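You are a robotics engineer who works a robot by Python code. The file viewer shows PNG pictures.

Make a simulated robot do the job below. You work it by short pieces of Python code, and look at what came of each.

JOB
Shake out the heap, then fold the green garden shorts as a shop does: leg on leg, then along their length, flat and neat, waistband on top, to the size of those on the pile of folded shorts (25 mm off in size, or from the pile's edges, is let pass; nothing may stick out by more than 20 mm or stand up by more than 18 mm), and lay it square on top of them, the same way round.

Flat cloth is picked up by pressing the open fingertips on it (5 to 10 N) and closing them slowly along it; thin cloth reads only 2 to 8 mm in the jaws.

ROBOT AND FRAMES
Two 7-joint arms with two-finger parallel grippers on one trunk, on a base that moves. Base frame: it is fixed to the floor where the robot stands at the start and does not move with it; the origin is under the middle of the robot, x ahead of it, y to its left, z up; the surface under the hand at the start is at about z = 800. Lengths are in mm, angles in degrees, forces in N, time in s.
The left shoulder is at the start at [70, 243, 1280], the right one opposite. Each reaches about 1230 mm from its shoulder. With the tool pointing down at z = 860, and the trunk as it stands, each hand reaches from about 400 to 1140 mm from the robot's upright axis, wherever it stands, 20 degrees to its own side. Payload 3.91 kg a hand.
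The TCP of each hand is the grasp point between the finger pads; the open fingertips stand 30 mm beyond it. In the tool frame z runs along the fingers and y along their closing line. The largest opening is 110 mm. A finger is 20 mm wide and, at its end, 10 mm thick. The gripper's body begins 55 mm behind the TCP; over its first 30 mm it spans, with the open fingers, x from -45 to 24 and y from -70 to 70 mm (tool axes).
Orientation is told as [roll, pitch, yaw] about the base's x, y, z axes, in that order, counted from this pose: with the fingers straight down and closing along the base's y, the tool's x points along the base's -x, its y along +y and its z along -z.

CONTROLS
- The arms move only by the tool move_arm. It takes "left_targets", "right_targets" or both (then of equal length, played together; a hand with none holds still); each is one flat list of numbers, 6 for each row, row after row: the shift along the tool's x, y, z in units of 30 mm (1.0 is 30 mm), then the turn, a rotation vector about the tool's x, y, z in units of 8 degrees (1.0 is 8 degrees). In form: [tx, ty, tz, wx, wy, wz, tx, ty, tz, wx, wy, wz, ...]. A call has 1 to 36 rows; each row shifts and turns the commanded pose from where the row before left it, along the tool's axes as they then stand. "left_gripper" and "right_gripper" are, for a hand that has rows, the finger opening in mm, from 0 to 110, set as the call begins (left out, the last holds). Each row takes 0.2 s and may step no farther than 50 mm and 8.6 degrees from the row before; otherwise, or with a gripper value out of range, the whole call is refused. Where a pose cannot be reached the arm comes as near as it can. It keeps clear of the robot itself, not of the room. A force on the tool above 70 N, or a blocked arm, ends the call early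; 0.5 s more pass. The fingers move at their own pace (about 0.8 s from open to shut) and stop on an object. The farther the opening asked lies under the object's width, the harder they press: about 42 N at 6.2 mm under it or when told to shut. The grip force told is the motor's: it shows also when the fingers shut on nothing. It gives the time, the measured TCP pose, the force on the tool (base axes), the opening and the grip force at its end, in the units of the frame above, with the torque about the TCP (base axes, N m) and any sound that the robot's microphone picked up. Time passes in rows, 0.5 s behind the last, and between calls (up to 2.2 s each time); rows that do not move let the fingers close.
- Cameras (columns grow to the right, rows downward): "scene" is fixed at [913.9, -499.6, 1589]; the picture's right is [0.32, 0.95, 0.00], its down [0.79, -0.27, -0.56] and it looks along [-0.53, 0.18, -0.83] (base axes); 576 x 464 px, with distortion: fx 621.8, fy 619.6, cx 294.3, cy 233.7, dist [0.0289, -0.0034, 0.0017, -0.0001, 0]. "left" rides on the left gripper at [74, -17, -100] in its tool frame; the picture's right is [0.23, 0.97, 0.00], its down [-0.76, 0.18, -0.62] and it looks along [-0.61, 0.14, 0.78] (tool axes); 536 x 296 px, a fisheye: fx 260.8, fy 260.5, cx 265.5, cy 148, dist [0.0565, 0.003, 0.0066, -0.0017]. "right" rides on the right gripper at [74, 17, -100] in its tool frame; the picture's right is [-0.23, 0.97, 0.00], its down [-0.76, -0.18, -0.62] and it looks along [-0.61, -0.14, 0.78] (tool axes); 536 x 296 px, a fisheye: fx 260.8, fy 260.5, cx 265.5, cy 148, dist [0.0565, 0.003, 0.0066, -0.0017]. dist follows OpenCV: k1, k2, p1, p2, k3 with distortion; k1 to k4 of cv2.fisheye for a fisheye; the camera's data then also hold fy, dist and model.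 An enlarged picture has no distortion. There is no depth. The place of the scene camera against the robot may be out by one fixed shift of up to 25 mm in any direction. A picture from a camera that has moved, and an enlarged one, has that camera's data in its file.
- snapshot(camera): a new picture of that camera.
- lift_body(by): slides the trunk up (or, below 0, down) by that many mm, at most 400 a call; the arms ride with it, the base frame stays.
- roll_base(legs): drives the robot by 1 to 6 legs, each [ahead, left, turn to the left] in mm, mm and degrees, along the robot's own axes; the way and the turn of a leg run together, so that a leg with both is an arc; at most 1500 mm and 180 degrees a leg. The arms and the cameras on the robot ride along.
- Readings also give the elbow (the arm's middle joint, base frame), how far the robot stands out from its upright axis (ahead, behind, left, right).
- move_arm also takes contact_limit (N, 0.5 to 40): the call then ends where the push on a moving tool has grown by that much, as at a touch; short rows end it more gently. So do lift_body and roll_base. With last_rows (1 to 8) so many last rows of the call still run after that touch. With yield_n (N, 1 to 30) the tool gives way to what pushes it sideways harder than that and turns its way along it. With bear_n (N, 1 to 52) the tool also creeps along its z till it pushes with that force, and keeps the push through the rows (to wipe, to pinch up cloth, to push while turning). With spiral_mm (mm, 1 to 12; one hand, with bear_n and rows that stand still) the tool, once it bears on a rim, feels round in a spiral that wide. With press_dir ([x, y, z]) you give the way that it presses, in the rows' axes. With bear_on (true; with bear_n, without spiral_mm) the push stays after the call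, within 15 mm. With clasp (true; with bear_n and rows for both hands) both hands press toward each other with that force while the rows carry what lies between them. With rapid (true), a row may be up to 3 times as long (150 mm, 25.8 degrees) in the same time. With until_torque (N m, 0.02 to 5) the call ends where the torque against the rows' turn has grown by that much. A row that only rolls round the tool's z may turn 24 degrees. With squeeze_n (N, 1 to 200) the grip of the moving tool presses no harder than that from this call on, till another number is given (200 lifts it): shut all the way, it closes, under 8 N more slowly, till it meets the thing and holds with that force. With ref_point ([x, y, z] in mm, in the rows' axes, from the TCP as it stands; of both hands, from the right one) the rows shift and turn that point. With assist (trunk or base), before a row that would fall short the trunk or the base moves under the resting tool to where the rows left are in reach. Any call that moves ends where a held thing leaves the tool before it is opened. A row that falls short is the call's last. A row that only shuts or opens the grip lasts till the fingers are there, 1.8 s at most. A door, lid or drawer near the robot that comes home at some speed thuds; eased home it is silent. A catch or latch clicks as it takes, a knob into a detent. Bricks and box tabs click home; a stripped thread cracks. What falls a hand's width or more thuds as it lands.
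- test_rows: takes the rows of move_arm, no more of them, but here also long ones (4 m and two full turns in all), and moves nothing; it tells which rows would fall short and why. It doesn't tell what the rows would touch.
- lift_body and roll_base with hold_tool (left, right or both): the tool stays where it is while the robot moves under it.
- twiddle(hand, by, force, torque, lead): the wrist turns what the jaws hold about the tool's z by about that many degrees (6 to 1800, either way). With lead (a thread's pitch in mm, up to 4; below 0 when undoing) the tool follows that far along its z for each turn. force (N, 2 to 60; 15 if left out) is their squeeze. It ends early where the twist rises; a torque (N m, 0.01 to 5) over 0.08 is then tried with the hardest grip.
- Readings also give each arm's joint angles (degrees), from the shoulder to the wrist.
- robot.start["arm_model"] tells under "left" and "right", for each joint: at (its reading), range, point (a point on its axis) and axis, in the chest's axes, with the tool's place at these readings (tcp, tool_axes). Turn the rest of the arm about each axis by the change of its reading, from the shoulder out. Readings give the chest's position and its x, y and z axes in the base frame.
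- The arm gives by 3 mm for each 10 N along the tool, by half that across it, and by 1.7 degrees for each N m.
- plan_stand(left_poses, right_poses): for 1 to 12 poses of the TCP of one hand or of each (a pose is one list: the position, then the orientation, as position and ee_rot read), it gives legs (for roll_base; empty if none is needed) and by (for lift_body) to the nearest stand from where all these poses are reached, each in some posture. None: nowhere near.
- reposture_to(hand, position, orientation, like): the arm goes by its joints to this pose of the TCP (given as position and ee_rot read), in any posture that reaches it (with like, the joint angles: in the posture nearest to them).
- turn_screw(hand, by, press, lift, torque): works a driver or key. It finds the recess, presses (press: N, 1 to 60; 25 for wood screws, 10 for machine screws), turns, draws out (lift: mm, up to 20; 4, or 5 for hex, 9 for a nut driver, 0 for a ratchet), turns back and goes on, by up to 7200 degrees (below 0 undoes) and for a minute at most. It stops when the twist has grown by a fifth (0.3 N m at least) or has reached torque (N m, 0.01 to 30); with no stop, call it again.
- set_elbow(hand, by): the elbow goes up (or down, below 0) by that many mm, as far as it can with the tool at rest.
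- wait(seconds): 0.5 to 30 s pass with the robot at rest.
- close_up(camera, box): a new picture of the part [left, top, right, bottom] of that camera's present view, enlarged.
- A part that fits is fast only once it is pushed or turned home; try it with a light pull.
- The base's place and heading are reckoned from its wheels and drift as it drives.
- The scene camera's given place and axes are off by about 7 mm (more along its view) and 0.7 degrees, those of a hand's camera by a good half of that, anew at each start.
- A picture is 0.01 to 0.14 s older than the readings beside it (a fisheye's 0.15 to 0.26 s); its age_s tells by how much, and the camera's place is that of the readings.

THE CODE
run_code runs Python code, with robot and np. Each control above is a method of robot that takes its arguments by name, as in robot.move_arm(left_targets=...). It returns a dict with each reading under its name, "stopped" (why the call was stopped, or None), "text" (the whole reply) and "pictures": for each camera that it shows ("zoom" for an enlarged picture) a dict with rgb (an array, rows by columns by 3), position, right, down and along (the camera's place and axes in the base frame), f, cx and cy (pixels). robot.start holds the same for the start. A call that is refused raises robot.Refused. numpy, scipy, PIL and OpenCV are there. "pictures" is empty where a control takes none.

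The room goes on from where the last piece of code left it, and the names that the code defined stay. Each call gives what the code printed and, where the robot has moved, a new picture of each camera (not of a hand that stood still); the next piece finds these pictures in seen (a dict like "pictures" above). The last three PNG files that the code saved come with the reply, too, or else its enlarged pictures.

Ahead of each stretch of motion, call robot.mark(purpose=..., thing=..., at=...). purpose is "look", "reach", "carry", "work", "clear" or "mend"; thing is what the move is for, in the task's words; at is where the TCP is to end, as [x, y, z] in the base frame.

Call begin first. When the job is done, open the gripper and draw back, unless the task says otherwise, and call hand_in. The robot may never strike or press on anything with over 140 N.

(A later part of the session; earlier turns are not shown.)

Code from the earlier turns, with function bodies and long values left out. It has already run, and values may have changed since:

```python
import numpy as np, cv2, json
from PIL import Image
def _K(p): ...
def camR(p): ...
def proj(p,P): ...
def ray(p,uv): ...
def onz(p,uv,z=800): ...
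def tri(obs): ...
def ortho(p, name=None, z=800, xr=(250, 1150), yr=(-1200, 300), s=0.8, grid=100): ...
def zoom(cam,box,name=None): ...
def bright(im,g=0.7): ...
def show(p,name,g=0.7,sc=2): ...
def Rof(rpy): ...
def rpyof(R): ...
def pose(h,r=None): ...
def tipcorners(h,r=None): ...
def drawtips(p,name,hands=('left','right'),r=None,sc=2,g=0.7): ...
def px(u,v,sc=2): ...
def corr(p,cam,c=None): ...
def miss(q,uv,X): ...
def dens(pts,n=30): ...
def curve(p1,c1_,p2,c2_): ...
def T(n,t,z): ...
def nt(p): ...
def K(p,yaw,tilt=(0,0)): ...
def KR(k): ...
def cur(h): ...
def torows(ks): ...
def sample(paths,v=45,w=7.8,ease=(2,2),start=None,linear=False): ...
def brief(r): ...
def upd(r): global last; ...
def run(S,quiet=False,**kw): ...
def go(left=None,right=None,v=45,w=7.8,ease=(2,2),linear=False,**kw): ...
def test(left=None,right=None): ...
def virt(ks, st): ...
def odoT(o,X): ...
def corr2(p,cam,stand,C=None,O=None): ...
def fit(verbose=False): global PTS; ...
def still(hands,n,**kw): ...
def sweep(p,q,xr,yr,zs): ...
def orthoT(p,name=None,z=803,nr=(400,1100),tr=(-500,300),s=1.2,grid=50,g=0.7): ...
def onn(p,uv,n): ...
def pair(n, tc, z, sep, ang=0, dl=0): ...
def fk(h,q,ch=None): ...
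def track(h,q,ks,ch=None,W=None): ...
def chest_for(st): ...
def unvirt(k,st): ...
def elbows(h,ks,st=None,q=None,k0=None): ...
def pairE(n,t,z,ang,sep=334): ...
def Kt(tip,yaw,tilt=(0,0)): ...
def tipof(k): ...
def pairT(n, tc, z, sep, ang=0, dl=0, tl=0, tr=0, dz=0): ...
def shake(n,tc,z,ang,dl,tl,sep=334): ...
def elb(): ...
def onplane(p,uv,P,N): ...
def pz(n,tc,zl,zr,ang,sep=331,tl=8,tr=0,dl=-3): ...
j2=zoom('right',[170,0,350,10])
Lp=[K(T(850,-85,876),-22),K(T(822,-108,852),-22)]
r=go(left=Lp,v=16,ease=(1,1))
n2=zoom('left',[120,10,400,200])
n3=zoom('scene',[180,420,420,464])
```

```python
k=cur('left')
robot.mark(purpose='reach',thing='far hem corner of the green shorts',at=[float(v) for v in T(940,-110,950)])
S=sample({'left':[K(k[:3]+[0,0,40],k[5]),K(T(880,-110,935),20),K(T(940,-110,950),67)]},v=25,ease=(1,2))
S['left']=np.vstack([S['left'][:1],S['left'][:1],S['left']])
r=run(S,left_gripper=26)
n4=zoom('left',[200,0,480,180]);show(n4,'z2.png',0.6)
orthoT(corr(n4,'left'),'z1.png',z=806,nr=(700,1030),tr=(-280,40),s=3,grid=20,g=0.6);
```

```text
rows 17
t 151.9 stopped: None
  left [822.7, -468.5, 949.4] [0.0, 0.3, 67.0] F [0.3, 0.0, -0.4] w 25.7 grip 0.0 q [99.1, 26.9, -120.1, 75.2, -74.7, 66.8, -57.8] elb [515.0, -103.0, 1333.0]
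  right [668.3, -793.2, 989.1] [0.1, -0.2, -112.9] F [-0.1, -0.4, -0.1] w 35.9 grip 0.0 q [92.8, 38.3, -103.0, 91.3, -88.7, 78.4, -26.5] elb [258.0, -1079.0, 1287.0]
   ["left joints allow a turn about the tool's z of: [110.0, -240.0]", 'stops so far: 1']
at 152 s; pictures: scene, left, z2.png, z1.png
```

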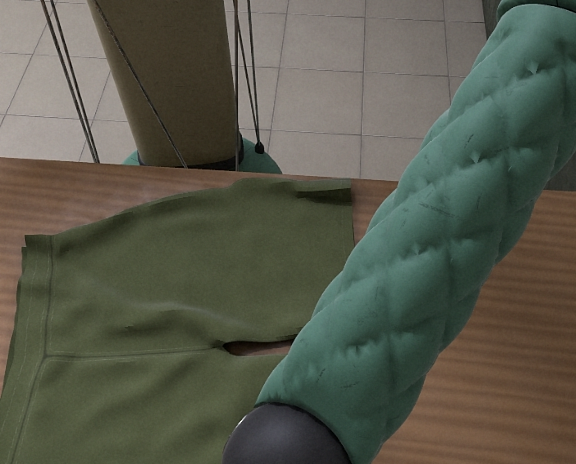

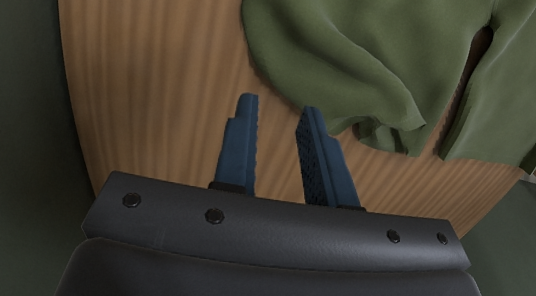

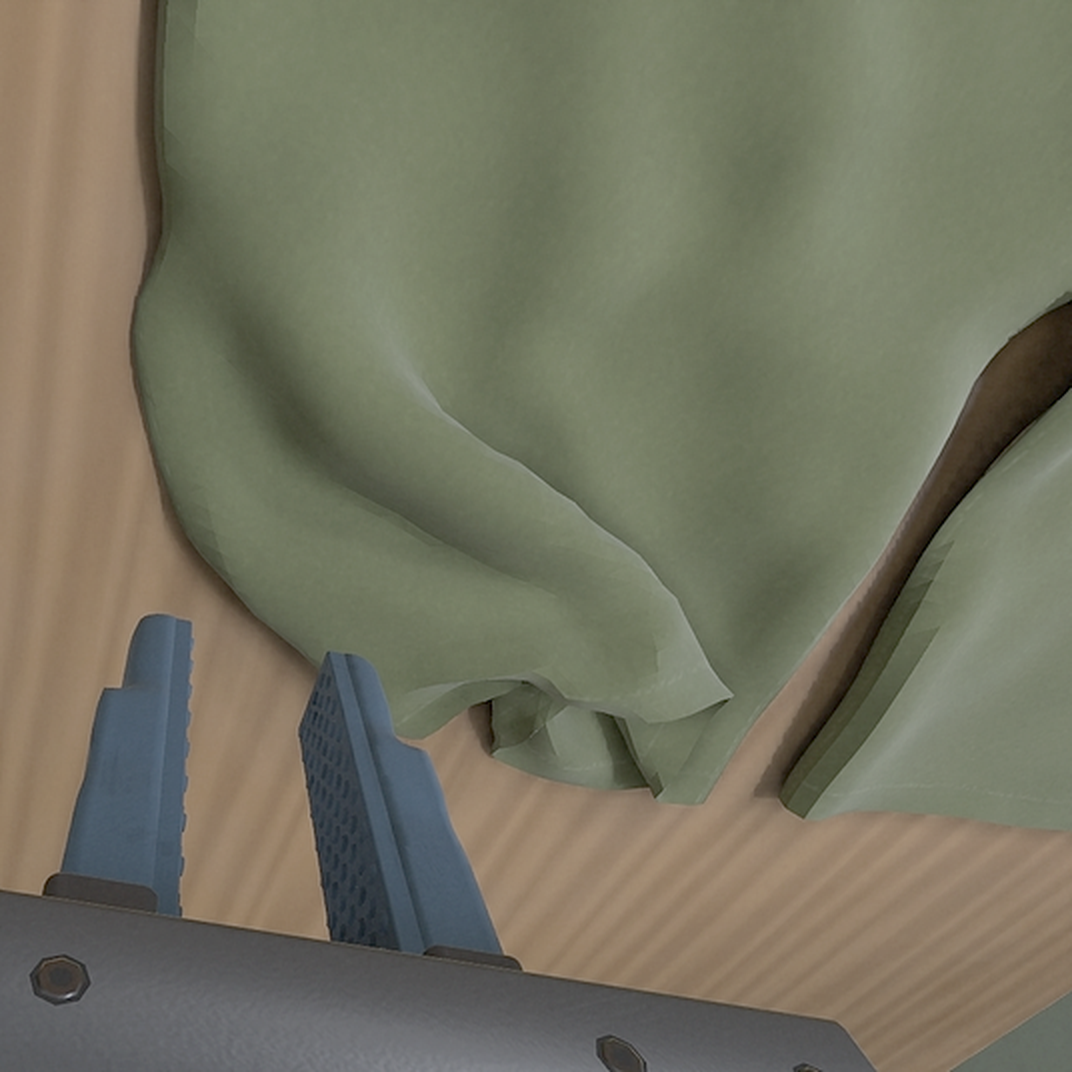

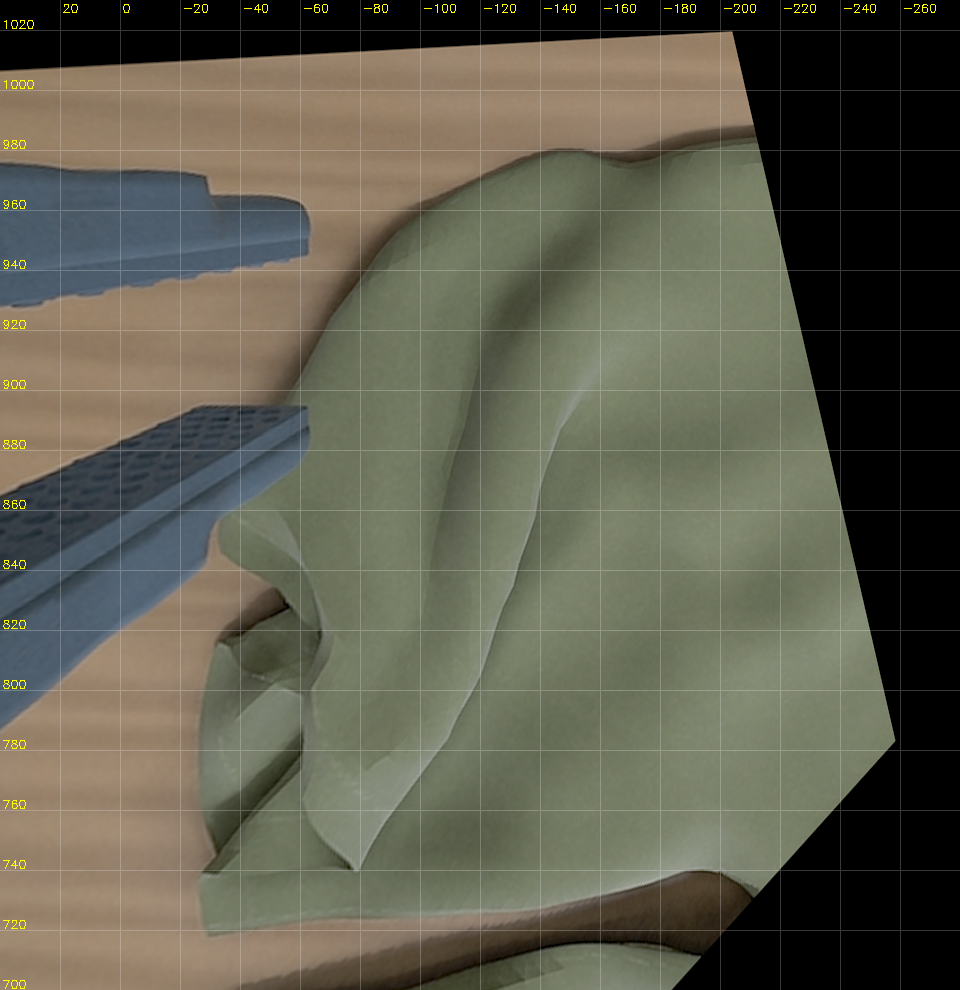

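```python
def showc(p,name):
    im=p['rgb'].astype(float);g=(im[...,1]>im[...,0])&(im[...,1]>im[...,2]);lo,hi=np.percentile(im[g].mean(1),[1,99.5])
    o=np.clip((im-lo*0.7)/(hi*1.15-lo*0.7),0,1);Image.fromarray((255*o).astype(np.uint8)).resize((im.shape[1]*2,im.shape[0]*2),Image.LANCZOS).save(name)
n5=zoom('left',[310,90,410,170]);showc(n5,'z1.png')
n6=zoom('left',[230,20,330,120]);showc(n6,'z2.png')
showc(j2,'z3.png')
```

```text
at 152 s; pictures: z1.png, z2.png, z3.png
```

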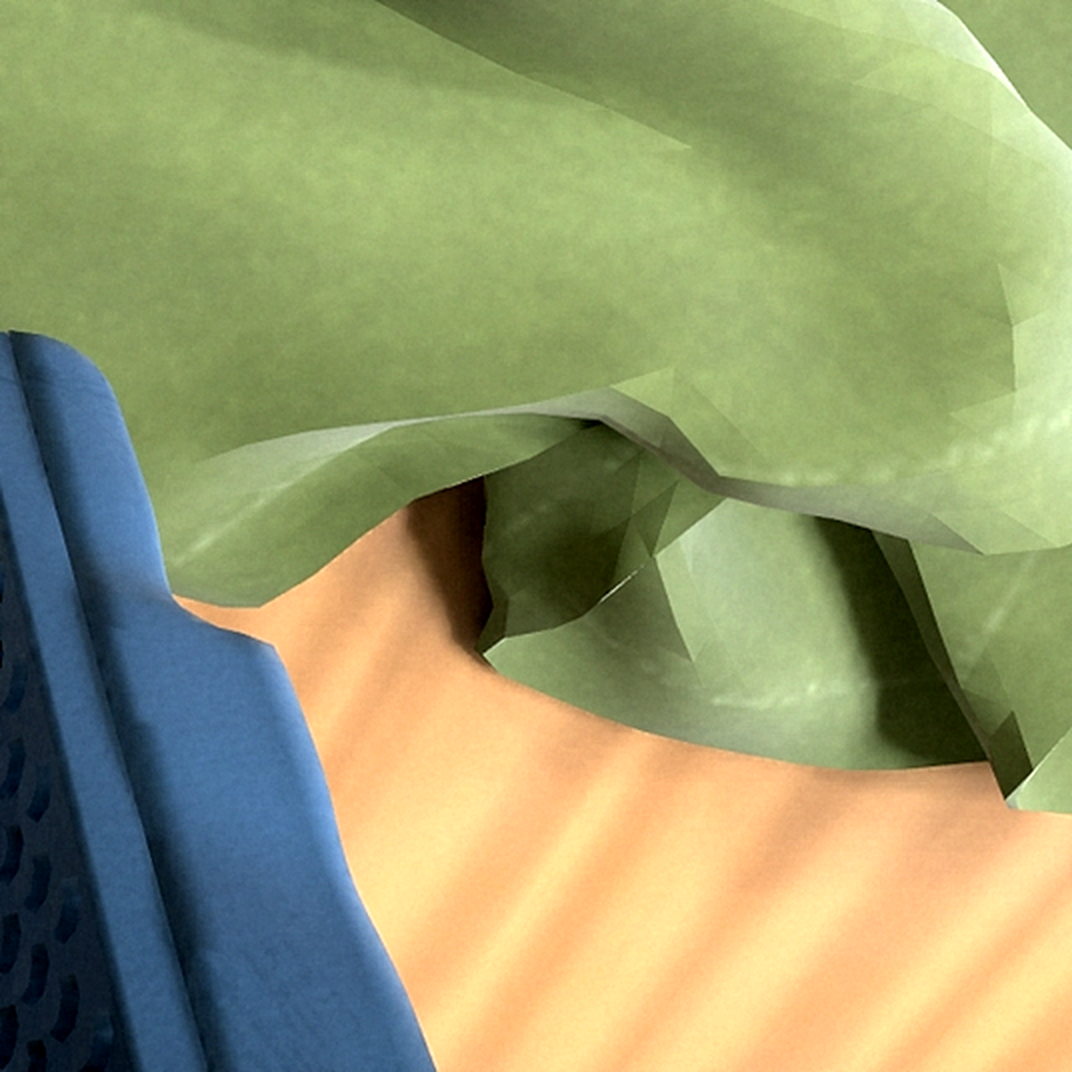

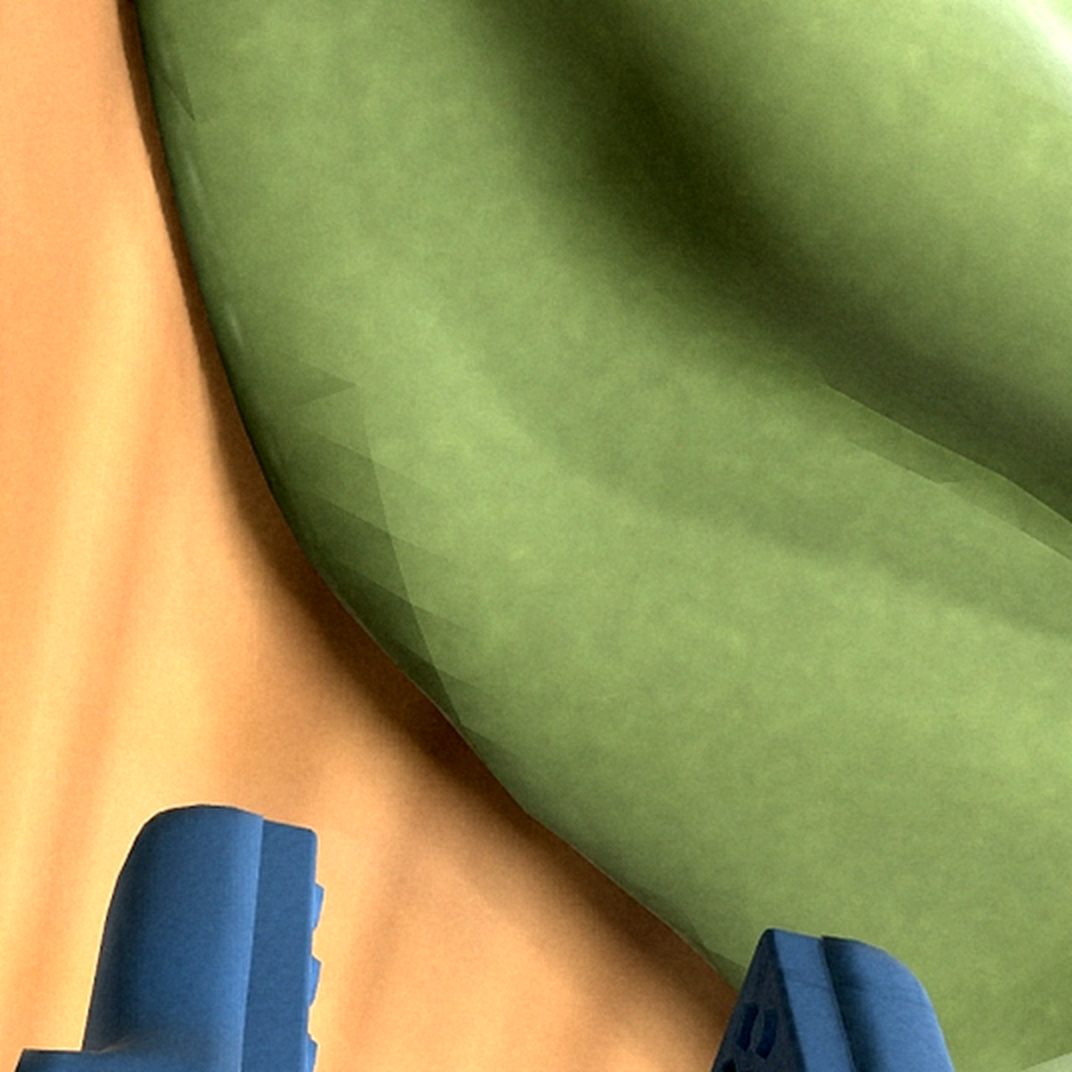

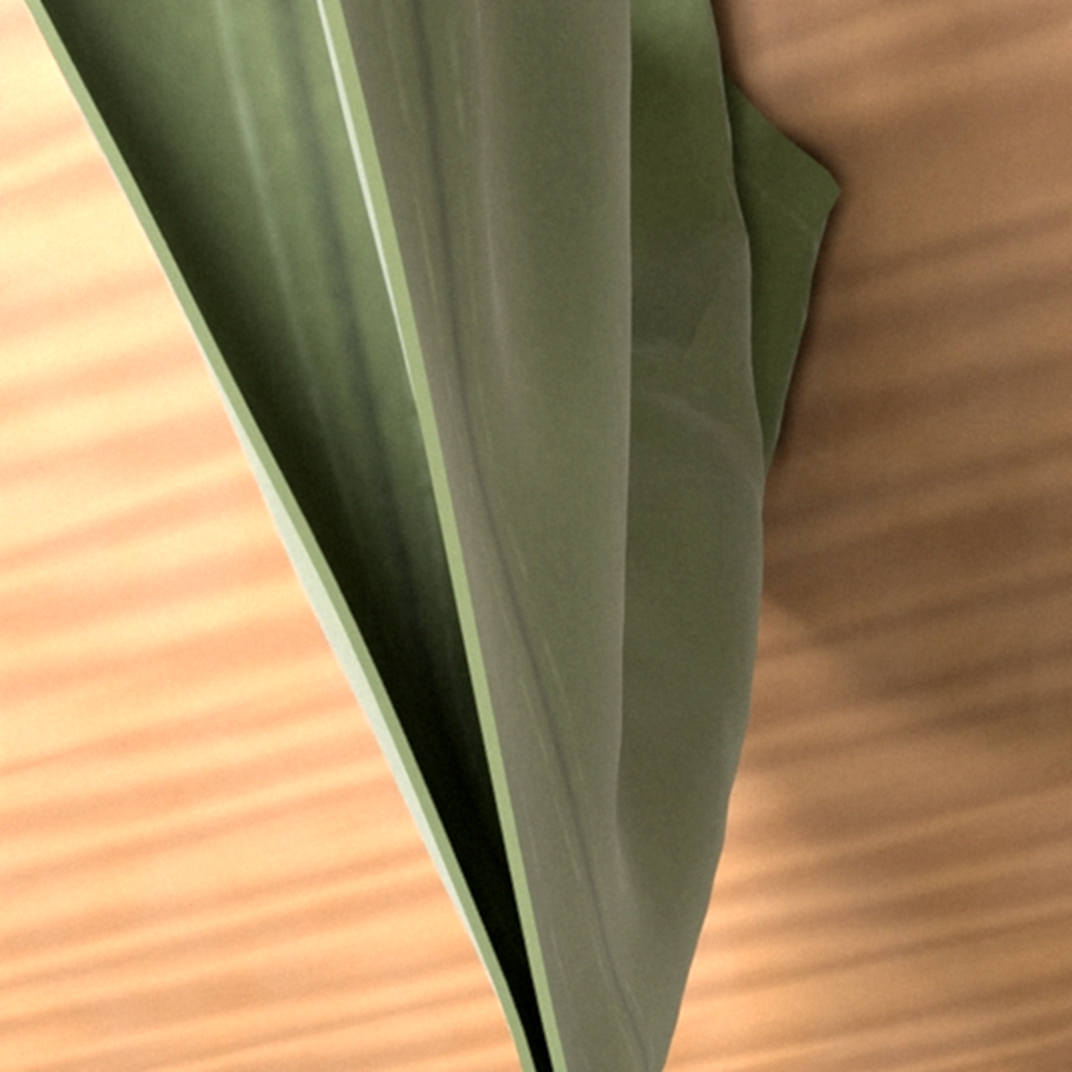

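```python
o1=zoom('right',[120,0,340,60]);O1=corr(o1,'right');N4=corr(n4,'left')
print('waist',nt(onz(O1,[px(785,705),px(788,630),px(768,535),px(20,690)],810)).round(1))
print('hem',nt(onz(corr(n5,'left'),[px(258,606),px(172,596)],808)).round(1),nt(onz(N4,[px(320,668),px(255,612)],810)).round(1))
show(o1,'z2.png',0.6)
ax=np.array([np.cos(np.radians(50)),np.sin(np.radians(50))])   # outward, in n,t
e=np.array([870,-47.]);cL=e+ax*(4-22);print(cL)
Lp=[K(T(cL[0]+12,cL[1]-8,900),105),K(T(*cL,865),117),K(T(*cL,839),117)]
Rp=[K(T(920,-472,910),-113),K(T(919,-472,865),-113),K(T(919,-472,838),-113)]
t_=test(Lp,Rp)
```

```text
waist [[ 934.9 -488.1]
 [ 939.  -470.7]
 [ 938.5 -449.4]
 [ 751.  -441.9]]
hem [[846.8 -34.6]
 [857.5 -33.7]] [[896.1 -57. ]
 [924.8 -73. ]]
[858.42982303 -60.78879998]
every row is in reach
at 152 s; pictures: scene, z2.png
```

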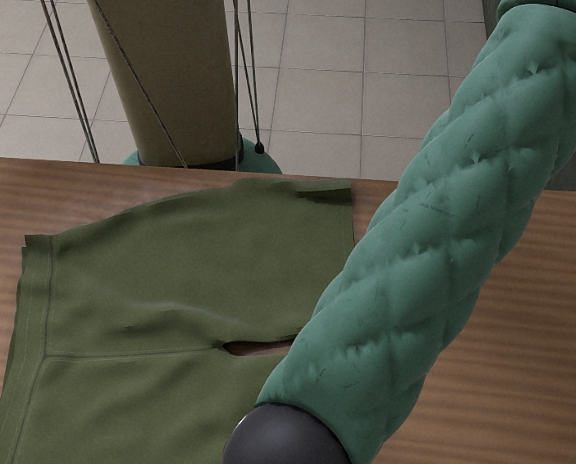

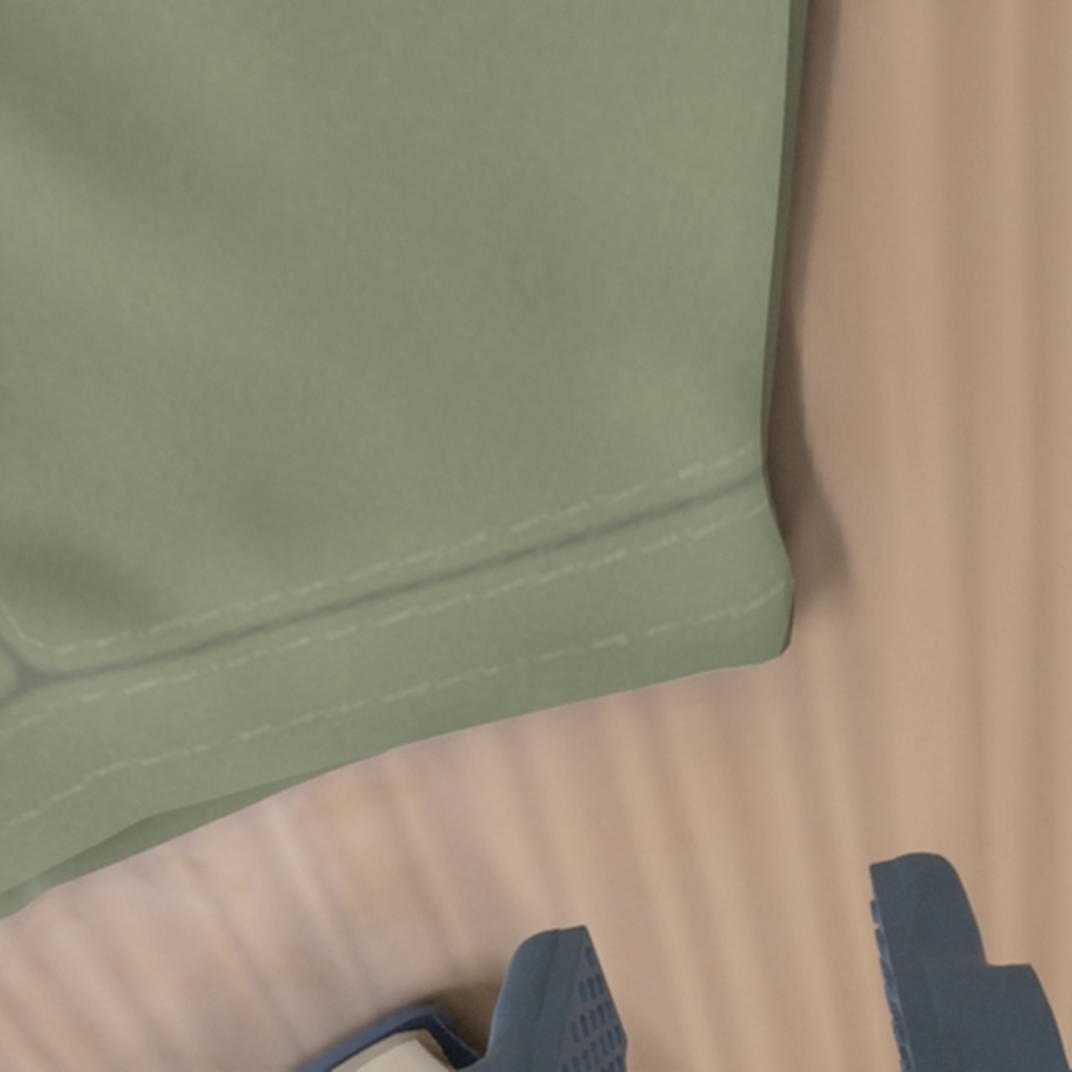

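```python
w=nt(onz(O1,[px(782,655),px(793,585),px(765,475),px(25,680)],810));print(w.round(1))
cR=np.array([w[1,0]+4-20,w[0,1]+18]);print(cR)
Rp=[K(T(*cR,910),-113),K(T(*cR,865),-113),K(T(*cR,838),-113)]
robot.mark(purpose='reach',thing='far waist and hem corners of the green shorts',at=[float(v) for v in Lp[-1][:3]])
r=go(left=Lp,right=Rp,v=25,ease=(1,3),left_gripper=44,right_gripper=40)
r=still(['left','right'],4,bear_n=7)
n1=zoom('left',[170,20,380,200]);show(n1,'z1.png',0.6)
n2=zoom('right',[170,20,380,200]);show(n2,'z2.png',0.6)
```

```text
[[ 936.5 -476.1]
 [ 942.1 -461.1]
 [ 940.2 -437.5]
 [ 753.7 -440. ]]
[ 926.0762865  -458.08089686]
rows 10
t 154.4 stopped: None
  left [766.1, -390.2, 839.6] [0.2, 0.0, 116.7] F [0.3, -0.1, 0.0] w 43.5 grip 0.1 q [94.4, 33.8, -124.5, 83.9, -82.3, 58.3, -4.3] elb [501.0, -40.0, 1295.0]
  right [673.8, -783.0, 837.7] [0.0, -0.2, -112.9] F [-0.2, -0.1, 0.1] w 39.7 grip 0.0 q [82.9, 34.3, -105.7, 84.7, -95.0, 69.6, -27.1] elb [279.0, -1051.0, 1212.0]
   ["left joints allow a turn about the tool's z of: [160.0, -180.0]", "right joints allow a turn about the tool's z of: [200.0, -140.0]", 'stops so far: 1']
t 155.8 stopped: None
  left [767.1, -390.5, 833.8] [0.4, 0.1, 116.7] F [-0.5, 1.4, 6.2] w 43.5 grip 0.0 q [93.7, 33.6, -124.3, 83.1, -82.1, 58.1, -4.8] elb [502.0, -42.0, 1290.0]
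  right [673.5, -782.4, 832.3] [-0.2, -0.2, -112.8] F [-0.3, -1.2, 7.5] w 39.7 grip 0.1 q [82.4, 34.0, -105.7, 84.1, -94.9, 69.5, -27.4] elb [281.0, -1049.0, 1209.0]
   ["left joints allow a turn about the tool's z of: [160.0, -180.0]", "right joints allow a turn about the tool's z of: [200.0, -140.0]", 'stops so far: 1']
at 156 s; pictures: scene, right, left, z1.png, z2.png
```

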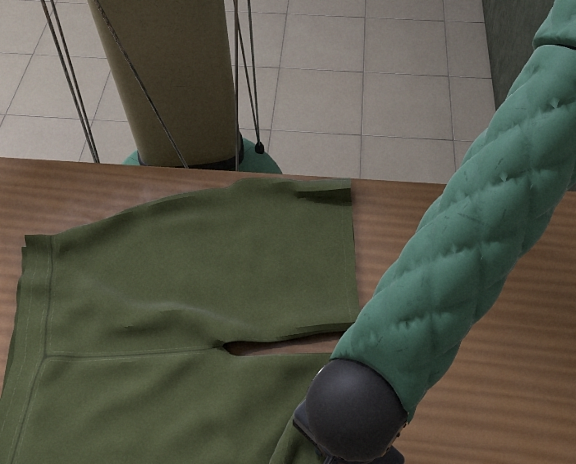

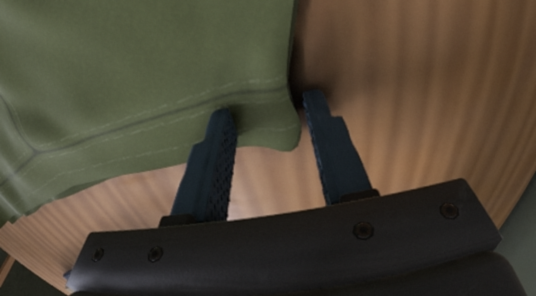

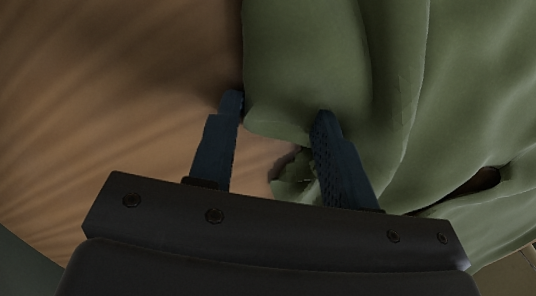

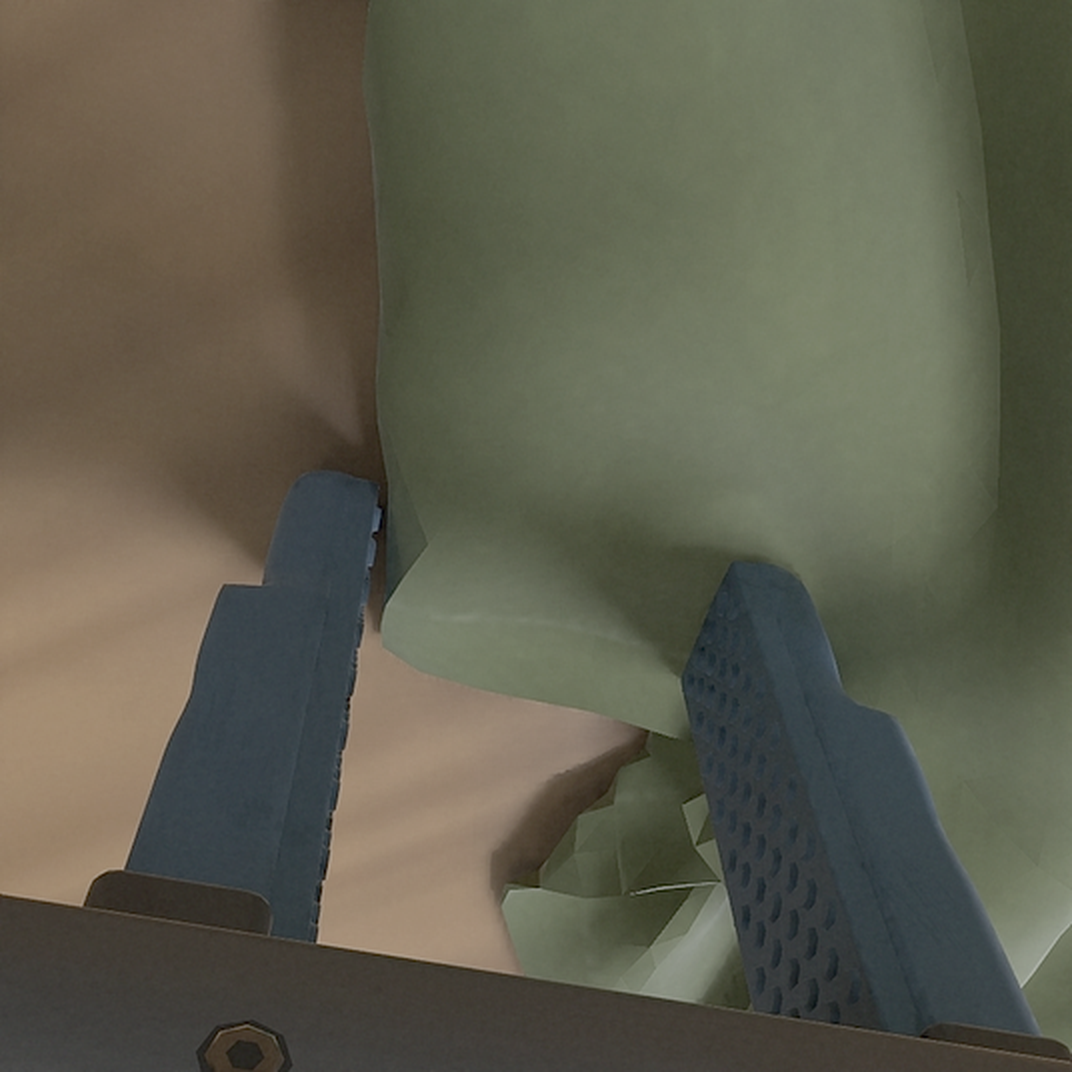

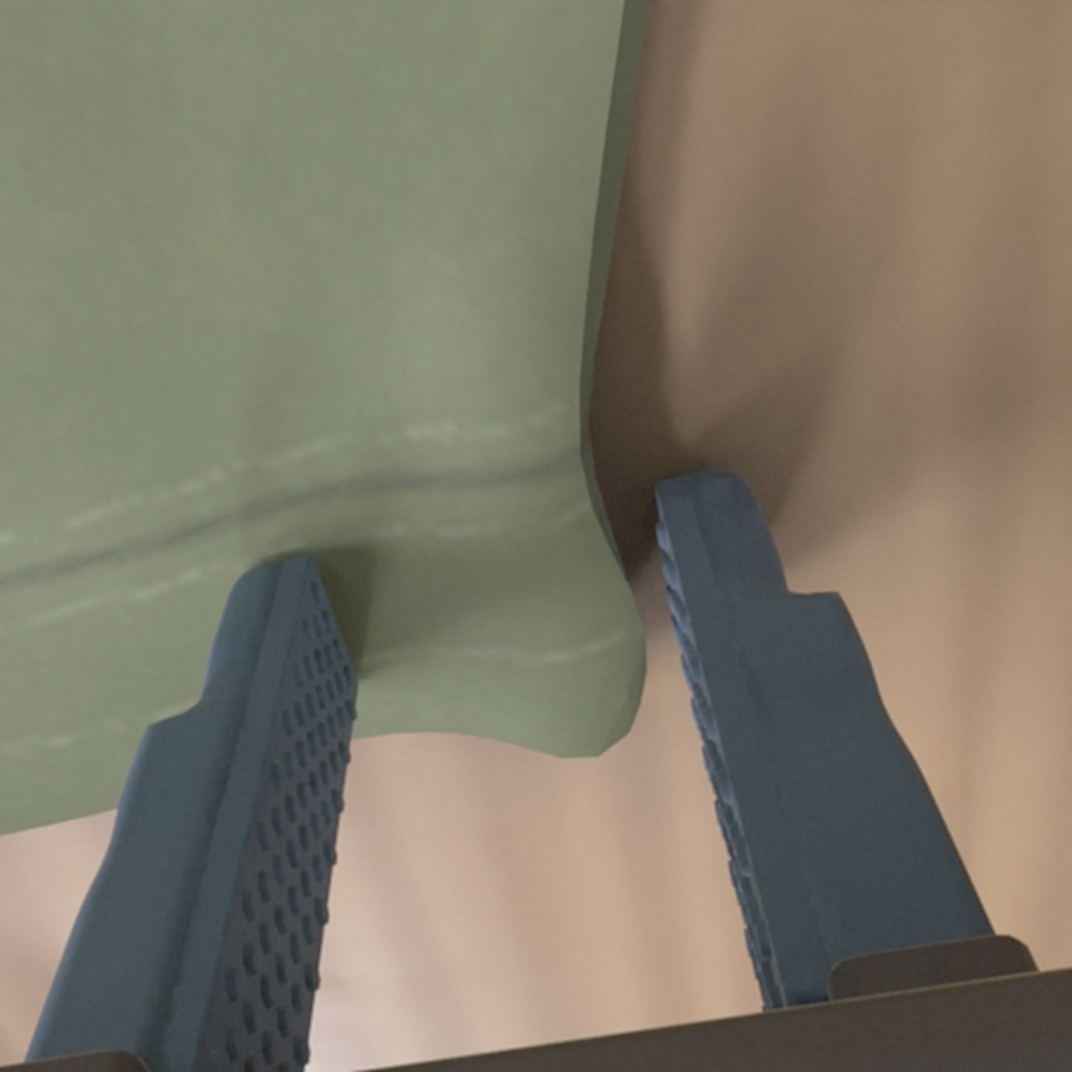

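```python
r=still(['left','right'],7,bear_n=7,left_gripper=0,right_gripper=0,squeeze_n=7)
r=still(['left','right'],3,bear_n=6,left_gripper=0,right_gripper=0,squeeze_n=40)
n1=zoom('left',[190,40,360,190]);show(n1,'z1.png',0.6)
n2=zoom('right',[180,40,350,190]);show(n2,'z2.png',0.6)
```

```text
t 159.9 stopped: None
  left [766.8, -391.1, 832.8] [0.0, 0.2, 116.6] F [0.6, -0.6, 6.4] w 5.1 grip 9.1 q [93.7, 33.6, -124.3, 83.3, -82.8, 57.9, -4.4] elb [502.0, -42.0, 1289.0]
  right [673.9, -782.2, 833.0] [-0.3, 0.2, -112.8] F [-0.1, 0.1, 8.0] w 8.4 grip 5.0 q [82.3, 34.2, -105.4, 84.1, -94.7, 69.4, -27.6] elb [280.0, -1050.0, 1208.0]
   ["left joints allow a turn about the tool's z of: [160.0, -180.0]", "right joints allow a turn about the tool's z of: [200.0, -140.0]", 'stops so far: 1']
t 160.7 stopped: None
  left [766.6, -391.1, 832.8] [0.0, 0.4, 116.6] F [0.5, -0.6, 6.6] w 3.8 grip 41.7 q [93.7, 33.6, -124.2, 83.4, -82.8, 57.8, -4.4] elb [502.0, -41.0, 1289.0]
  right [673.8, -782.2, 833.2] [-0.3, 0.2, -112.8] F [0.1, 0.2, 6.1] w 8.4 grip 4.9 q [82.3, 34.2, -105.4, 84.1, -94.7, 69.4, -27.6] elb [280.0, -1050.0, 1208.0]
   ["left joints allow a turn about the tool's z of: [160.0, -180.0]", "right joints allow a turn about the tool's z of: [200.0, -140.0]", 'stops so far: 1']
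at 161 s; pictures: scene, right, left, z1.png, z2.png
```

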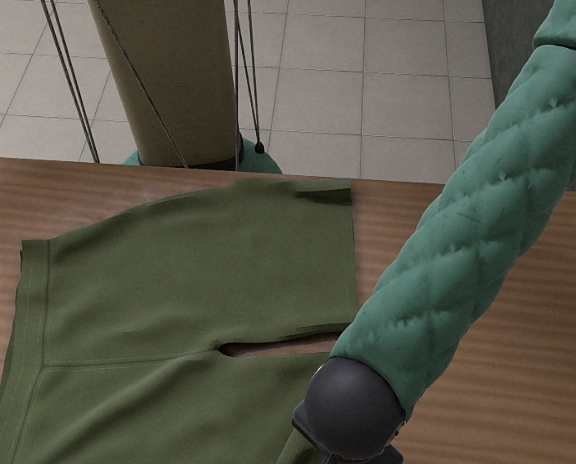

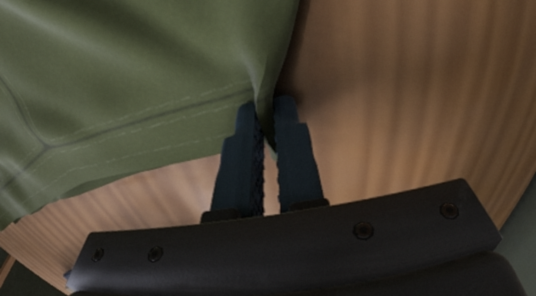

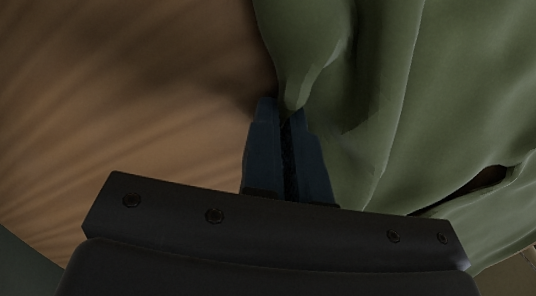

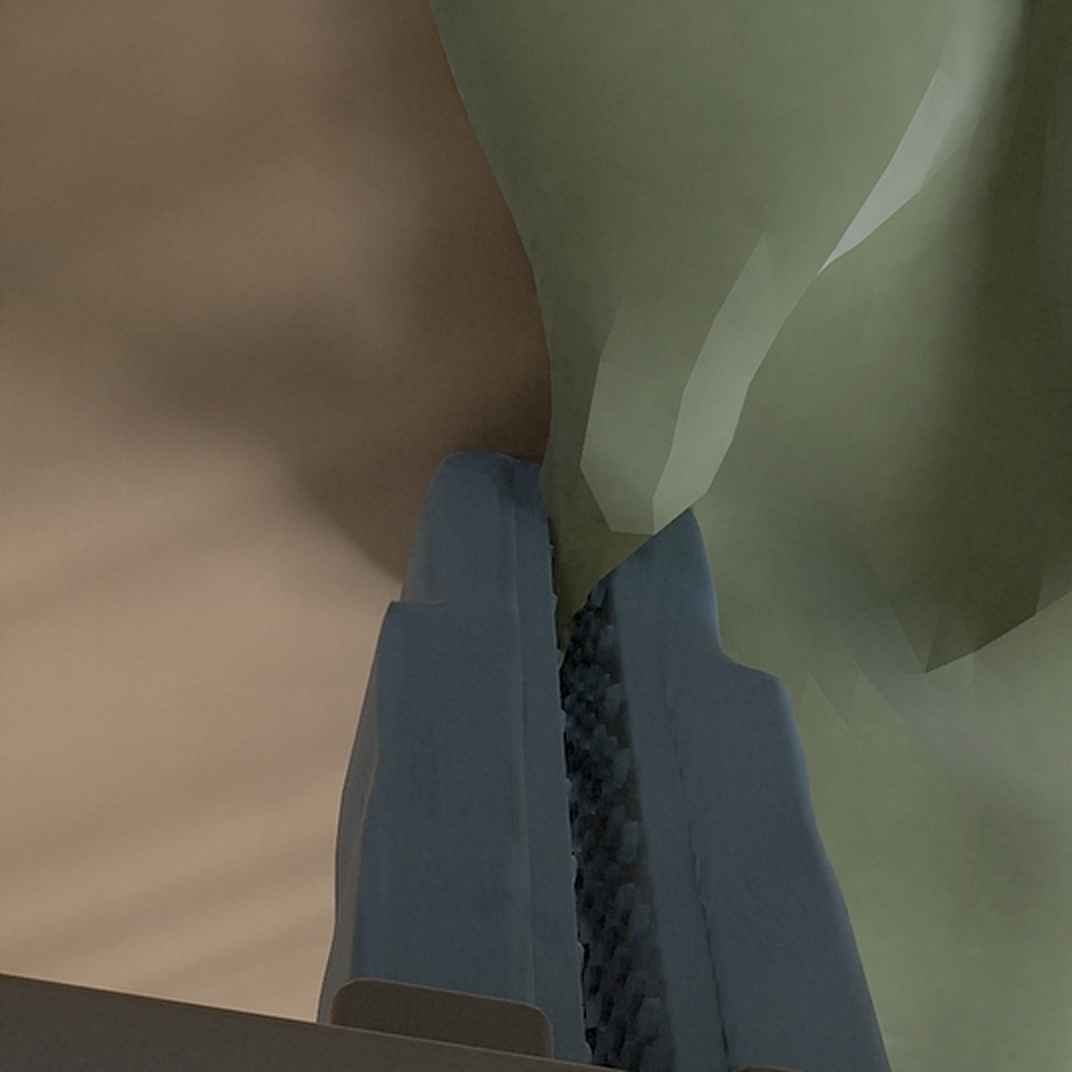

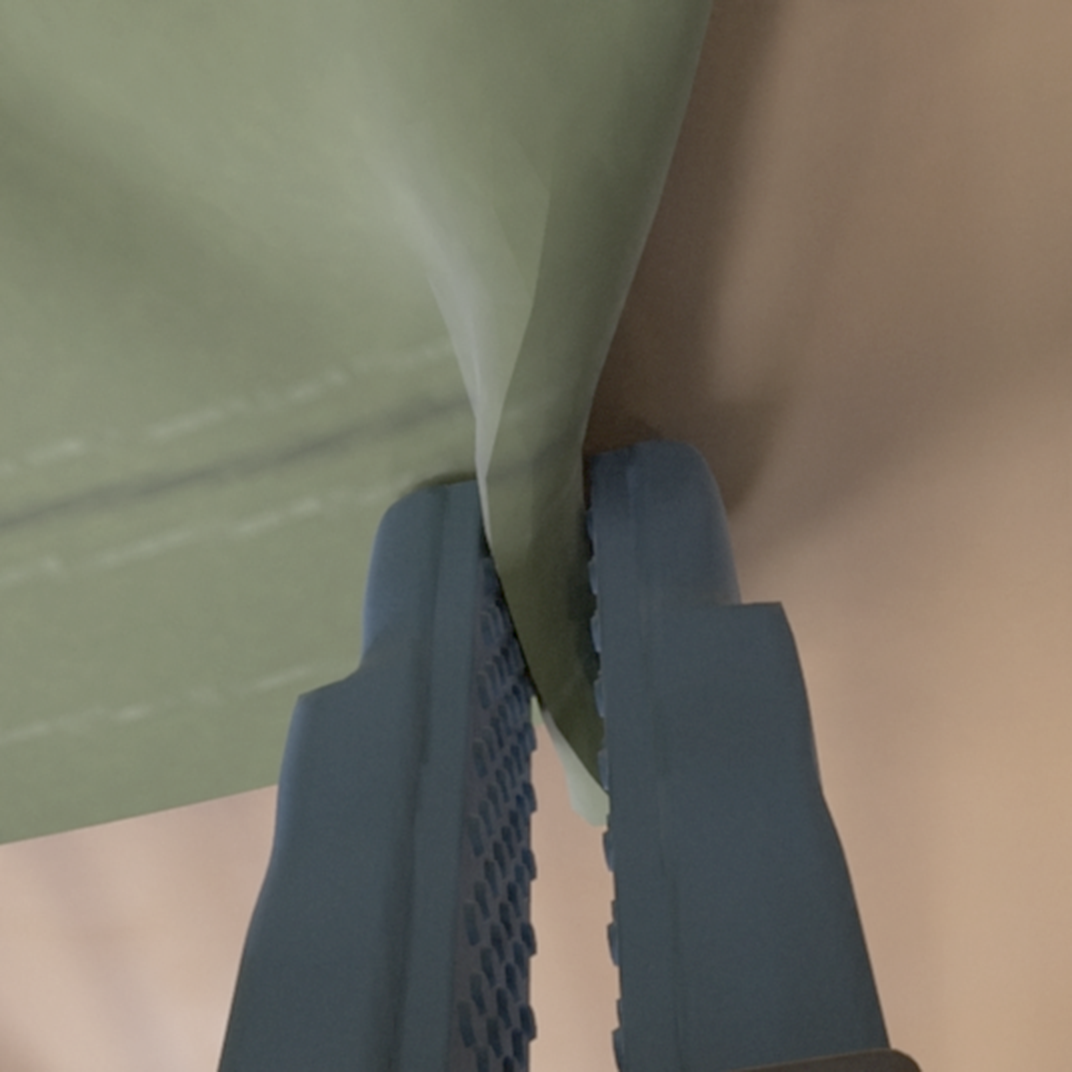

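```python
r=still(['right'],3,bear_n=6,right_gripper=0,squeeze_n=200)
m3=zoom('scene',[0,170,400,464]);orthoT(corr(m3,'scene'),'z1.png',z=804,nr=(400,900),tr=(-560,60),s=1.8,grid=50);
n2=zoom('right',[0,60,300,240]);orthoT(corr(n2,'right'),'z2.png',z=804,nr=(540,960),tr=(-560,-340),s=2.4,grid=20);
```

```text
t 161.5 stopped: None
  left [766.6, -391.2, 832.8] [0.0, 0.4, 116.6] F [0.4, -0.1, 6.3] w 3.8 grip 42.7 q [93.7, 33.6, -124.2, 83.4, -82.8, 57.8, -4.4] elb [502.0, -41.0, 1289.0]
  right [673.8, -782.2, 833.2] [-0.3, 0.2, -112.8] F [0.2, 0.4, 6.5] w 8.4 grip 4.7 q [82.3, 34.2, -105.4, 84.1, -94.7, 69.4, -27.6] elb [280.0, -1050.0, 1208.0]
   ["right joints allow a turn about the tool's z of: [200.0, -140.0]", 'stops so far: 1']
at 162 s; pictures: scene, z1.png, z2.png
```

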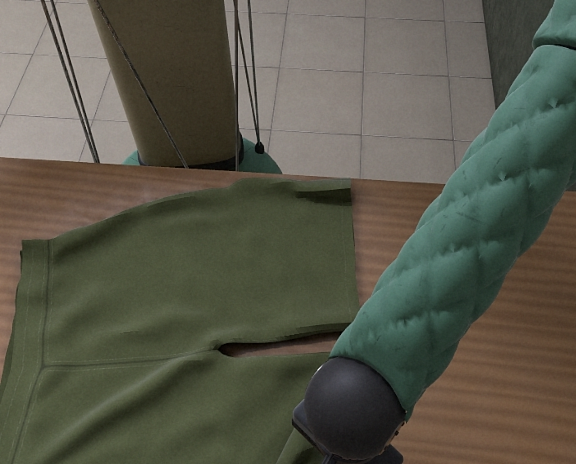

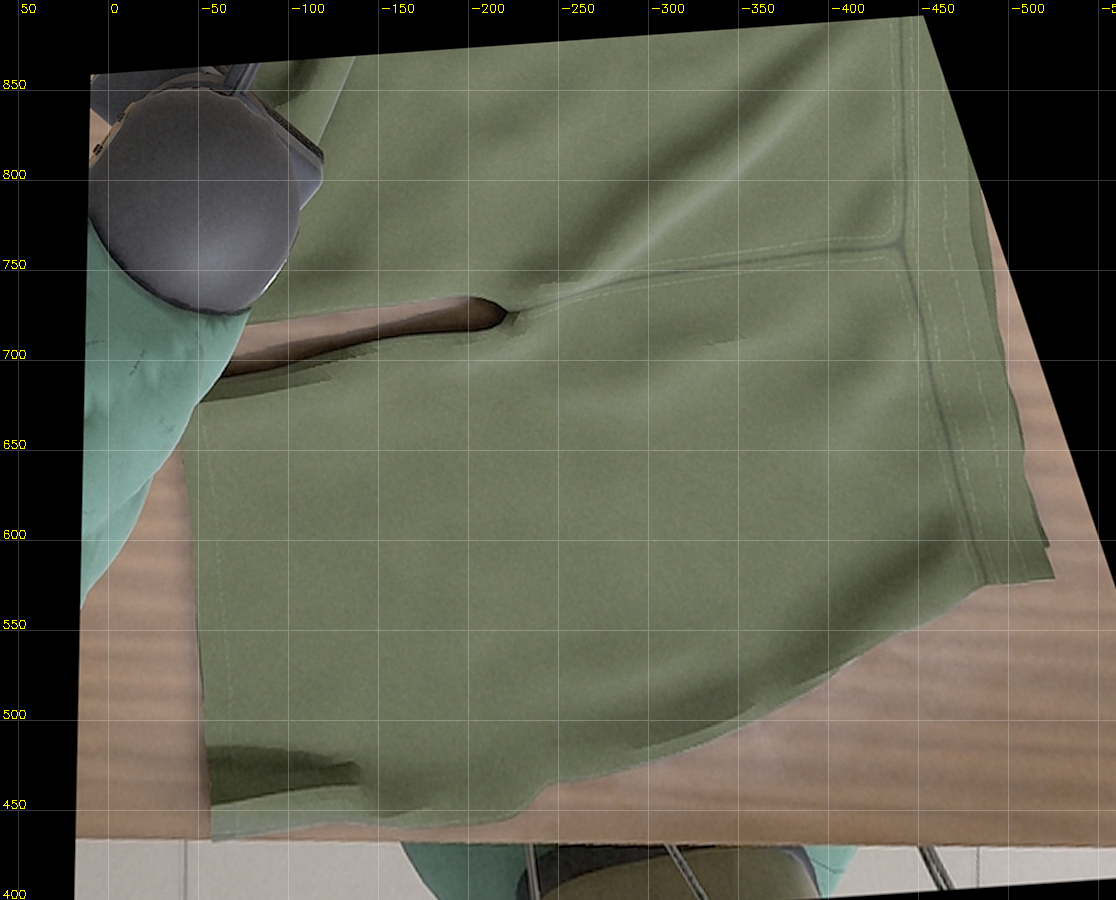

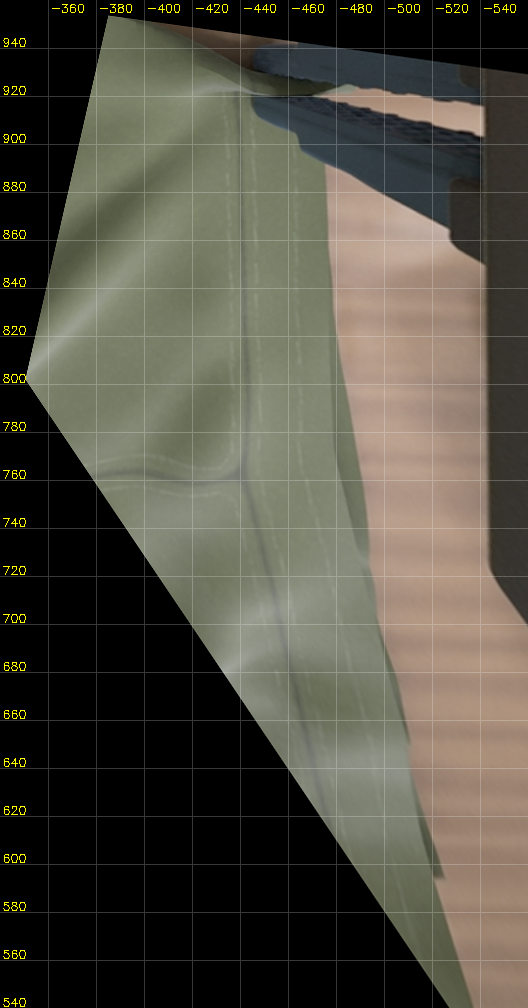

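```python
r=still(['right'],2,bear_n=6,right_gripper=4,squeeze_n=200)
r=still(['right'],3,bear_n=6,right_gripper=0)
n2=zoom('right',[180,40,350,190]);show(n2,'z2.png',0.6)
```

```text
t 162.6 stopped: stopped in row 2 (right hand): the held thing left the tool; the commanded pose is now the measured one
  left [767.0, -391.3, 833.0] [0.0, 0.4, 116.6] F [-0.2, -0.2, 2.2] w 3.8 grip 42.0 q [93.7, 33.7, -124.2, 83.5, -82.9, 57.7, -4.4] elb [501.0, -40.0, 1289.0]
  right [673.8, -781.3, 834.6] [-0.1, 0.3, -113.1] F [-0.5, 0.2, 1.6] w 4.6 grip 2.7 q [82.5, 34.3, -105.4, 84.5, -95.0, 69.3, -27.0] elb [279.0, -1051.0, 1209.0]
   ["right joints allow a turn about the tool's z of: [200.0, -140.0]", 'stops so far: 1', 'stopped in row 2 (right hand): the held thing left the tool; the commanded pose is now the measured one']
t 163.9 stopped: None
  left [766.7, -391.0, 833.0] [0.0, 0.5, 116.6] F [0.5, -0.7, 2.3] w 3.8 grip 42.1 q [93.7, 33.7, -124.2, 83.5, -82.9, 57.7, -4.4] elb [501.0, -40.0, 1289.0]
  right [673.8, -781.7, 834.2] [-0.1, 0.2, -113.1] F [-0.2, 0.9, 5.4] w 3.0 grip 41.6 q [82.4, 34.2, -105.3, 84.3, -94.9, 69.4, -27.1] elb [279.0, -1051.0, 1208.0]
   ["right joints allow a turn about the tool's z of: [200.0, -140.0]", 'stops so far: 1']
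at 164 s; pictures: scene, right, z2.png
```

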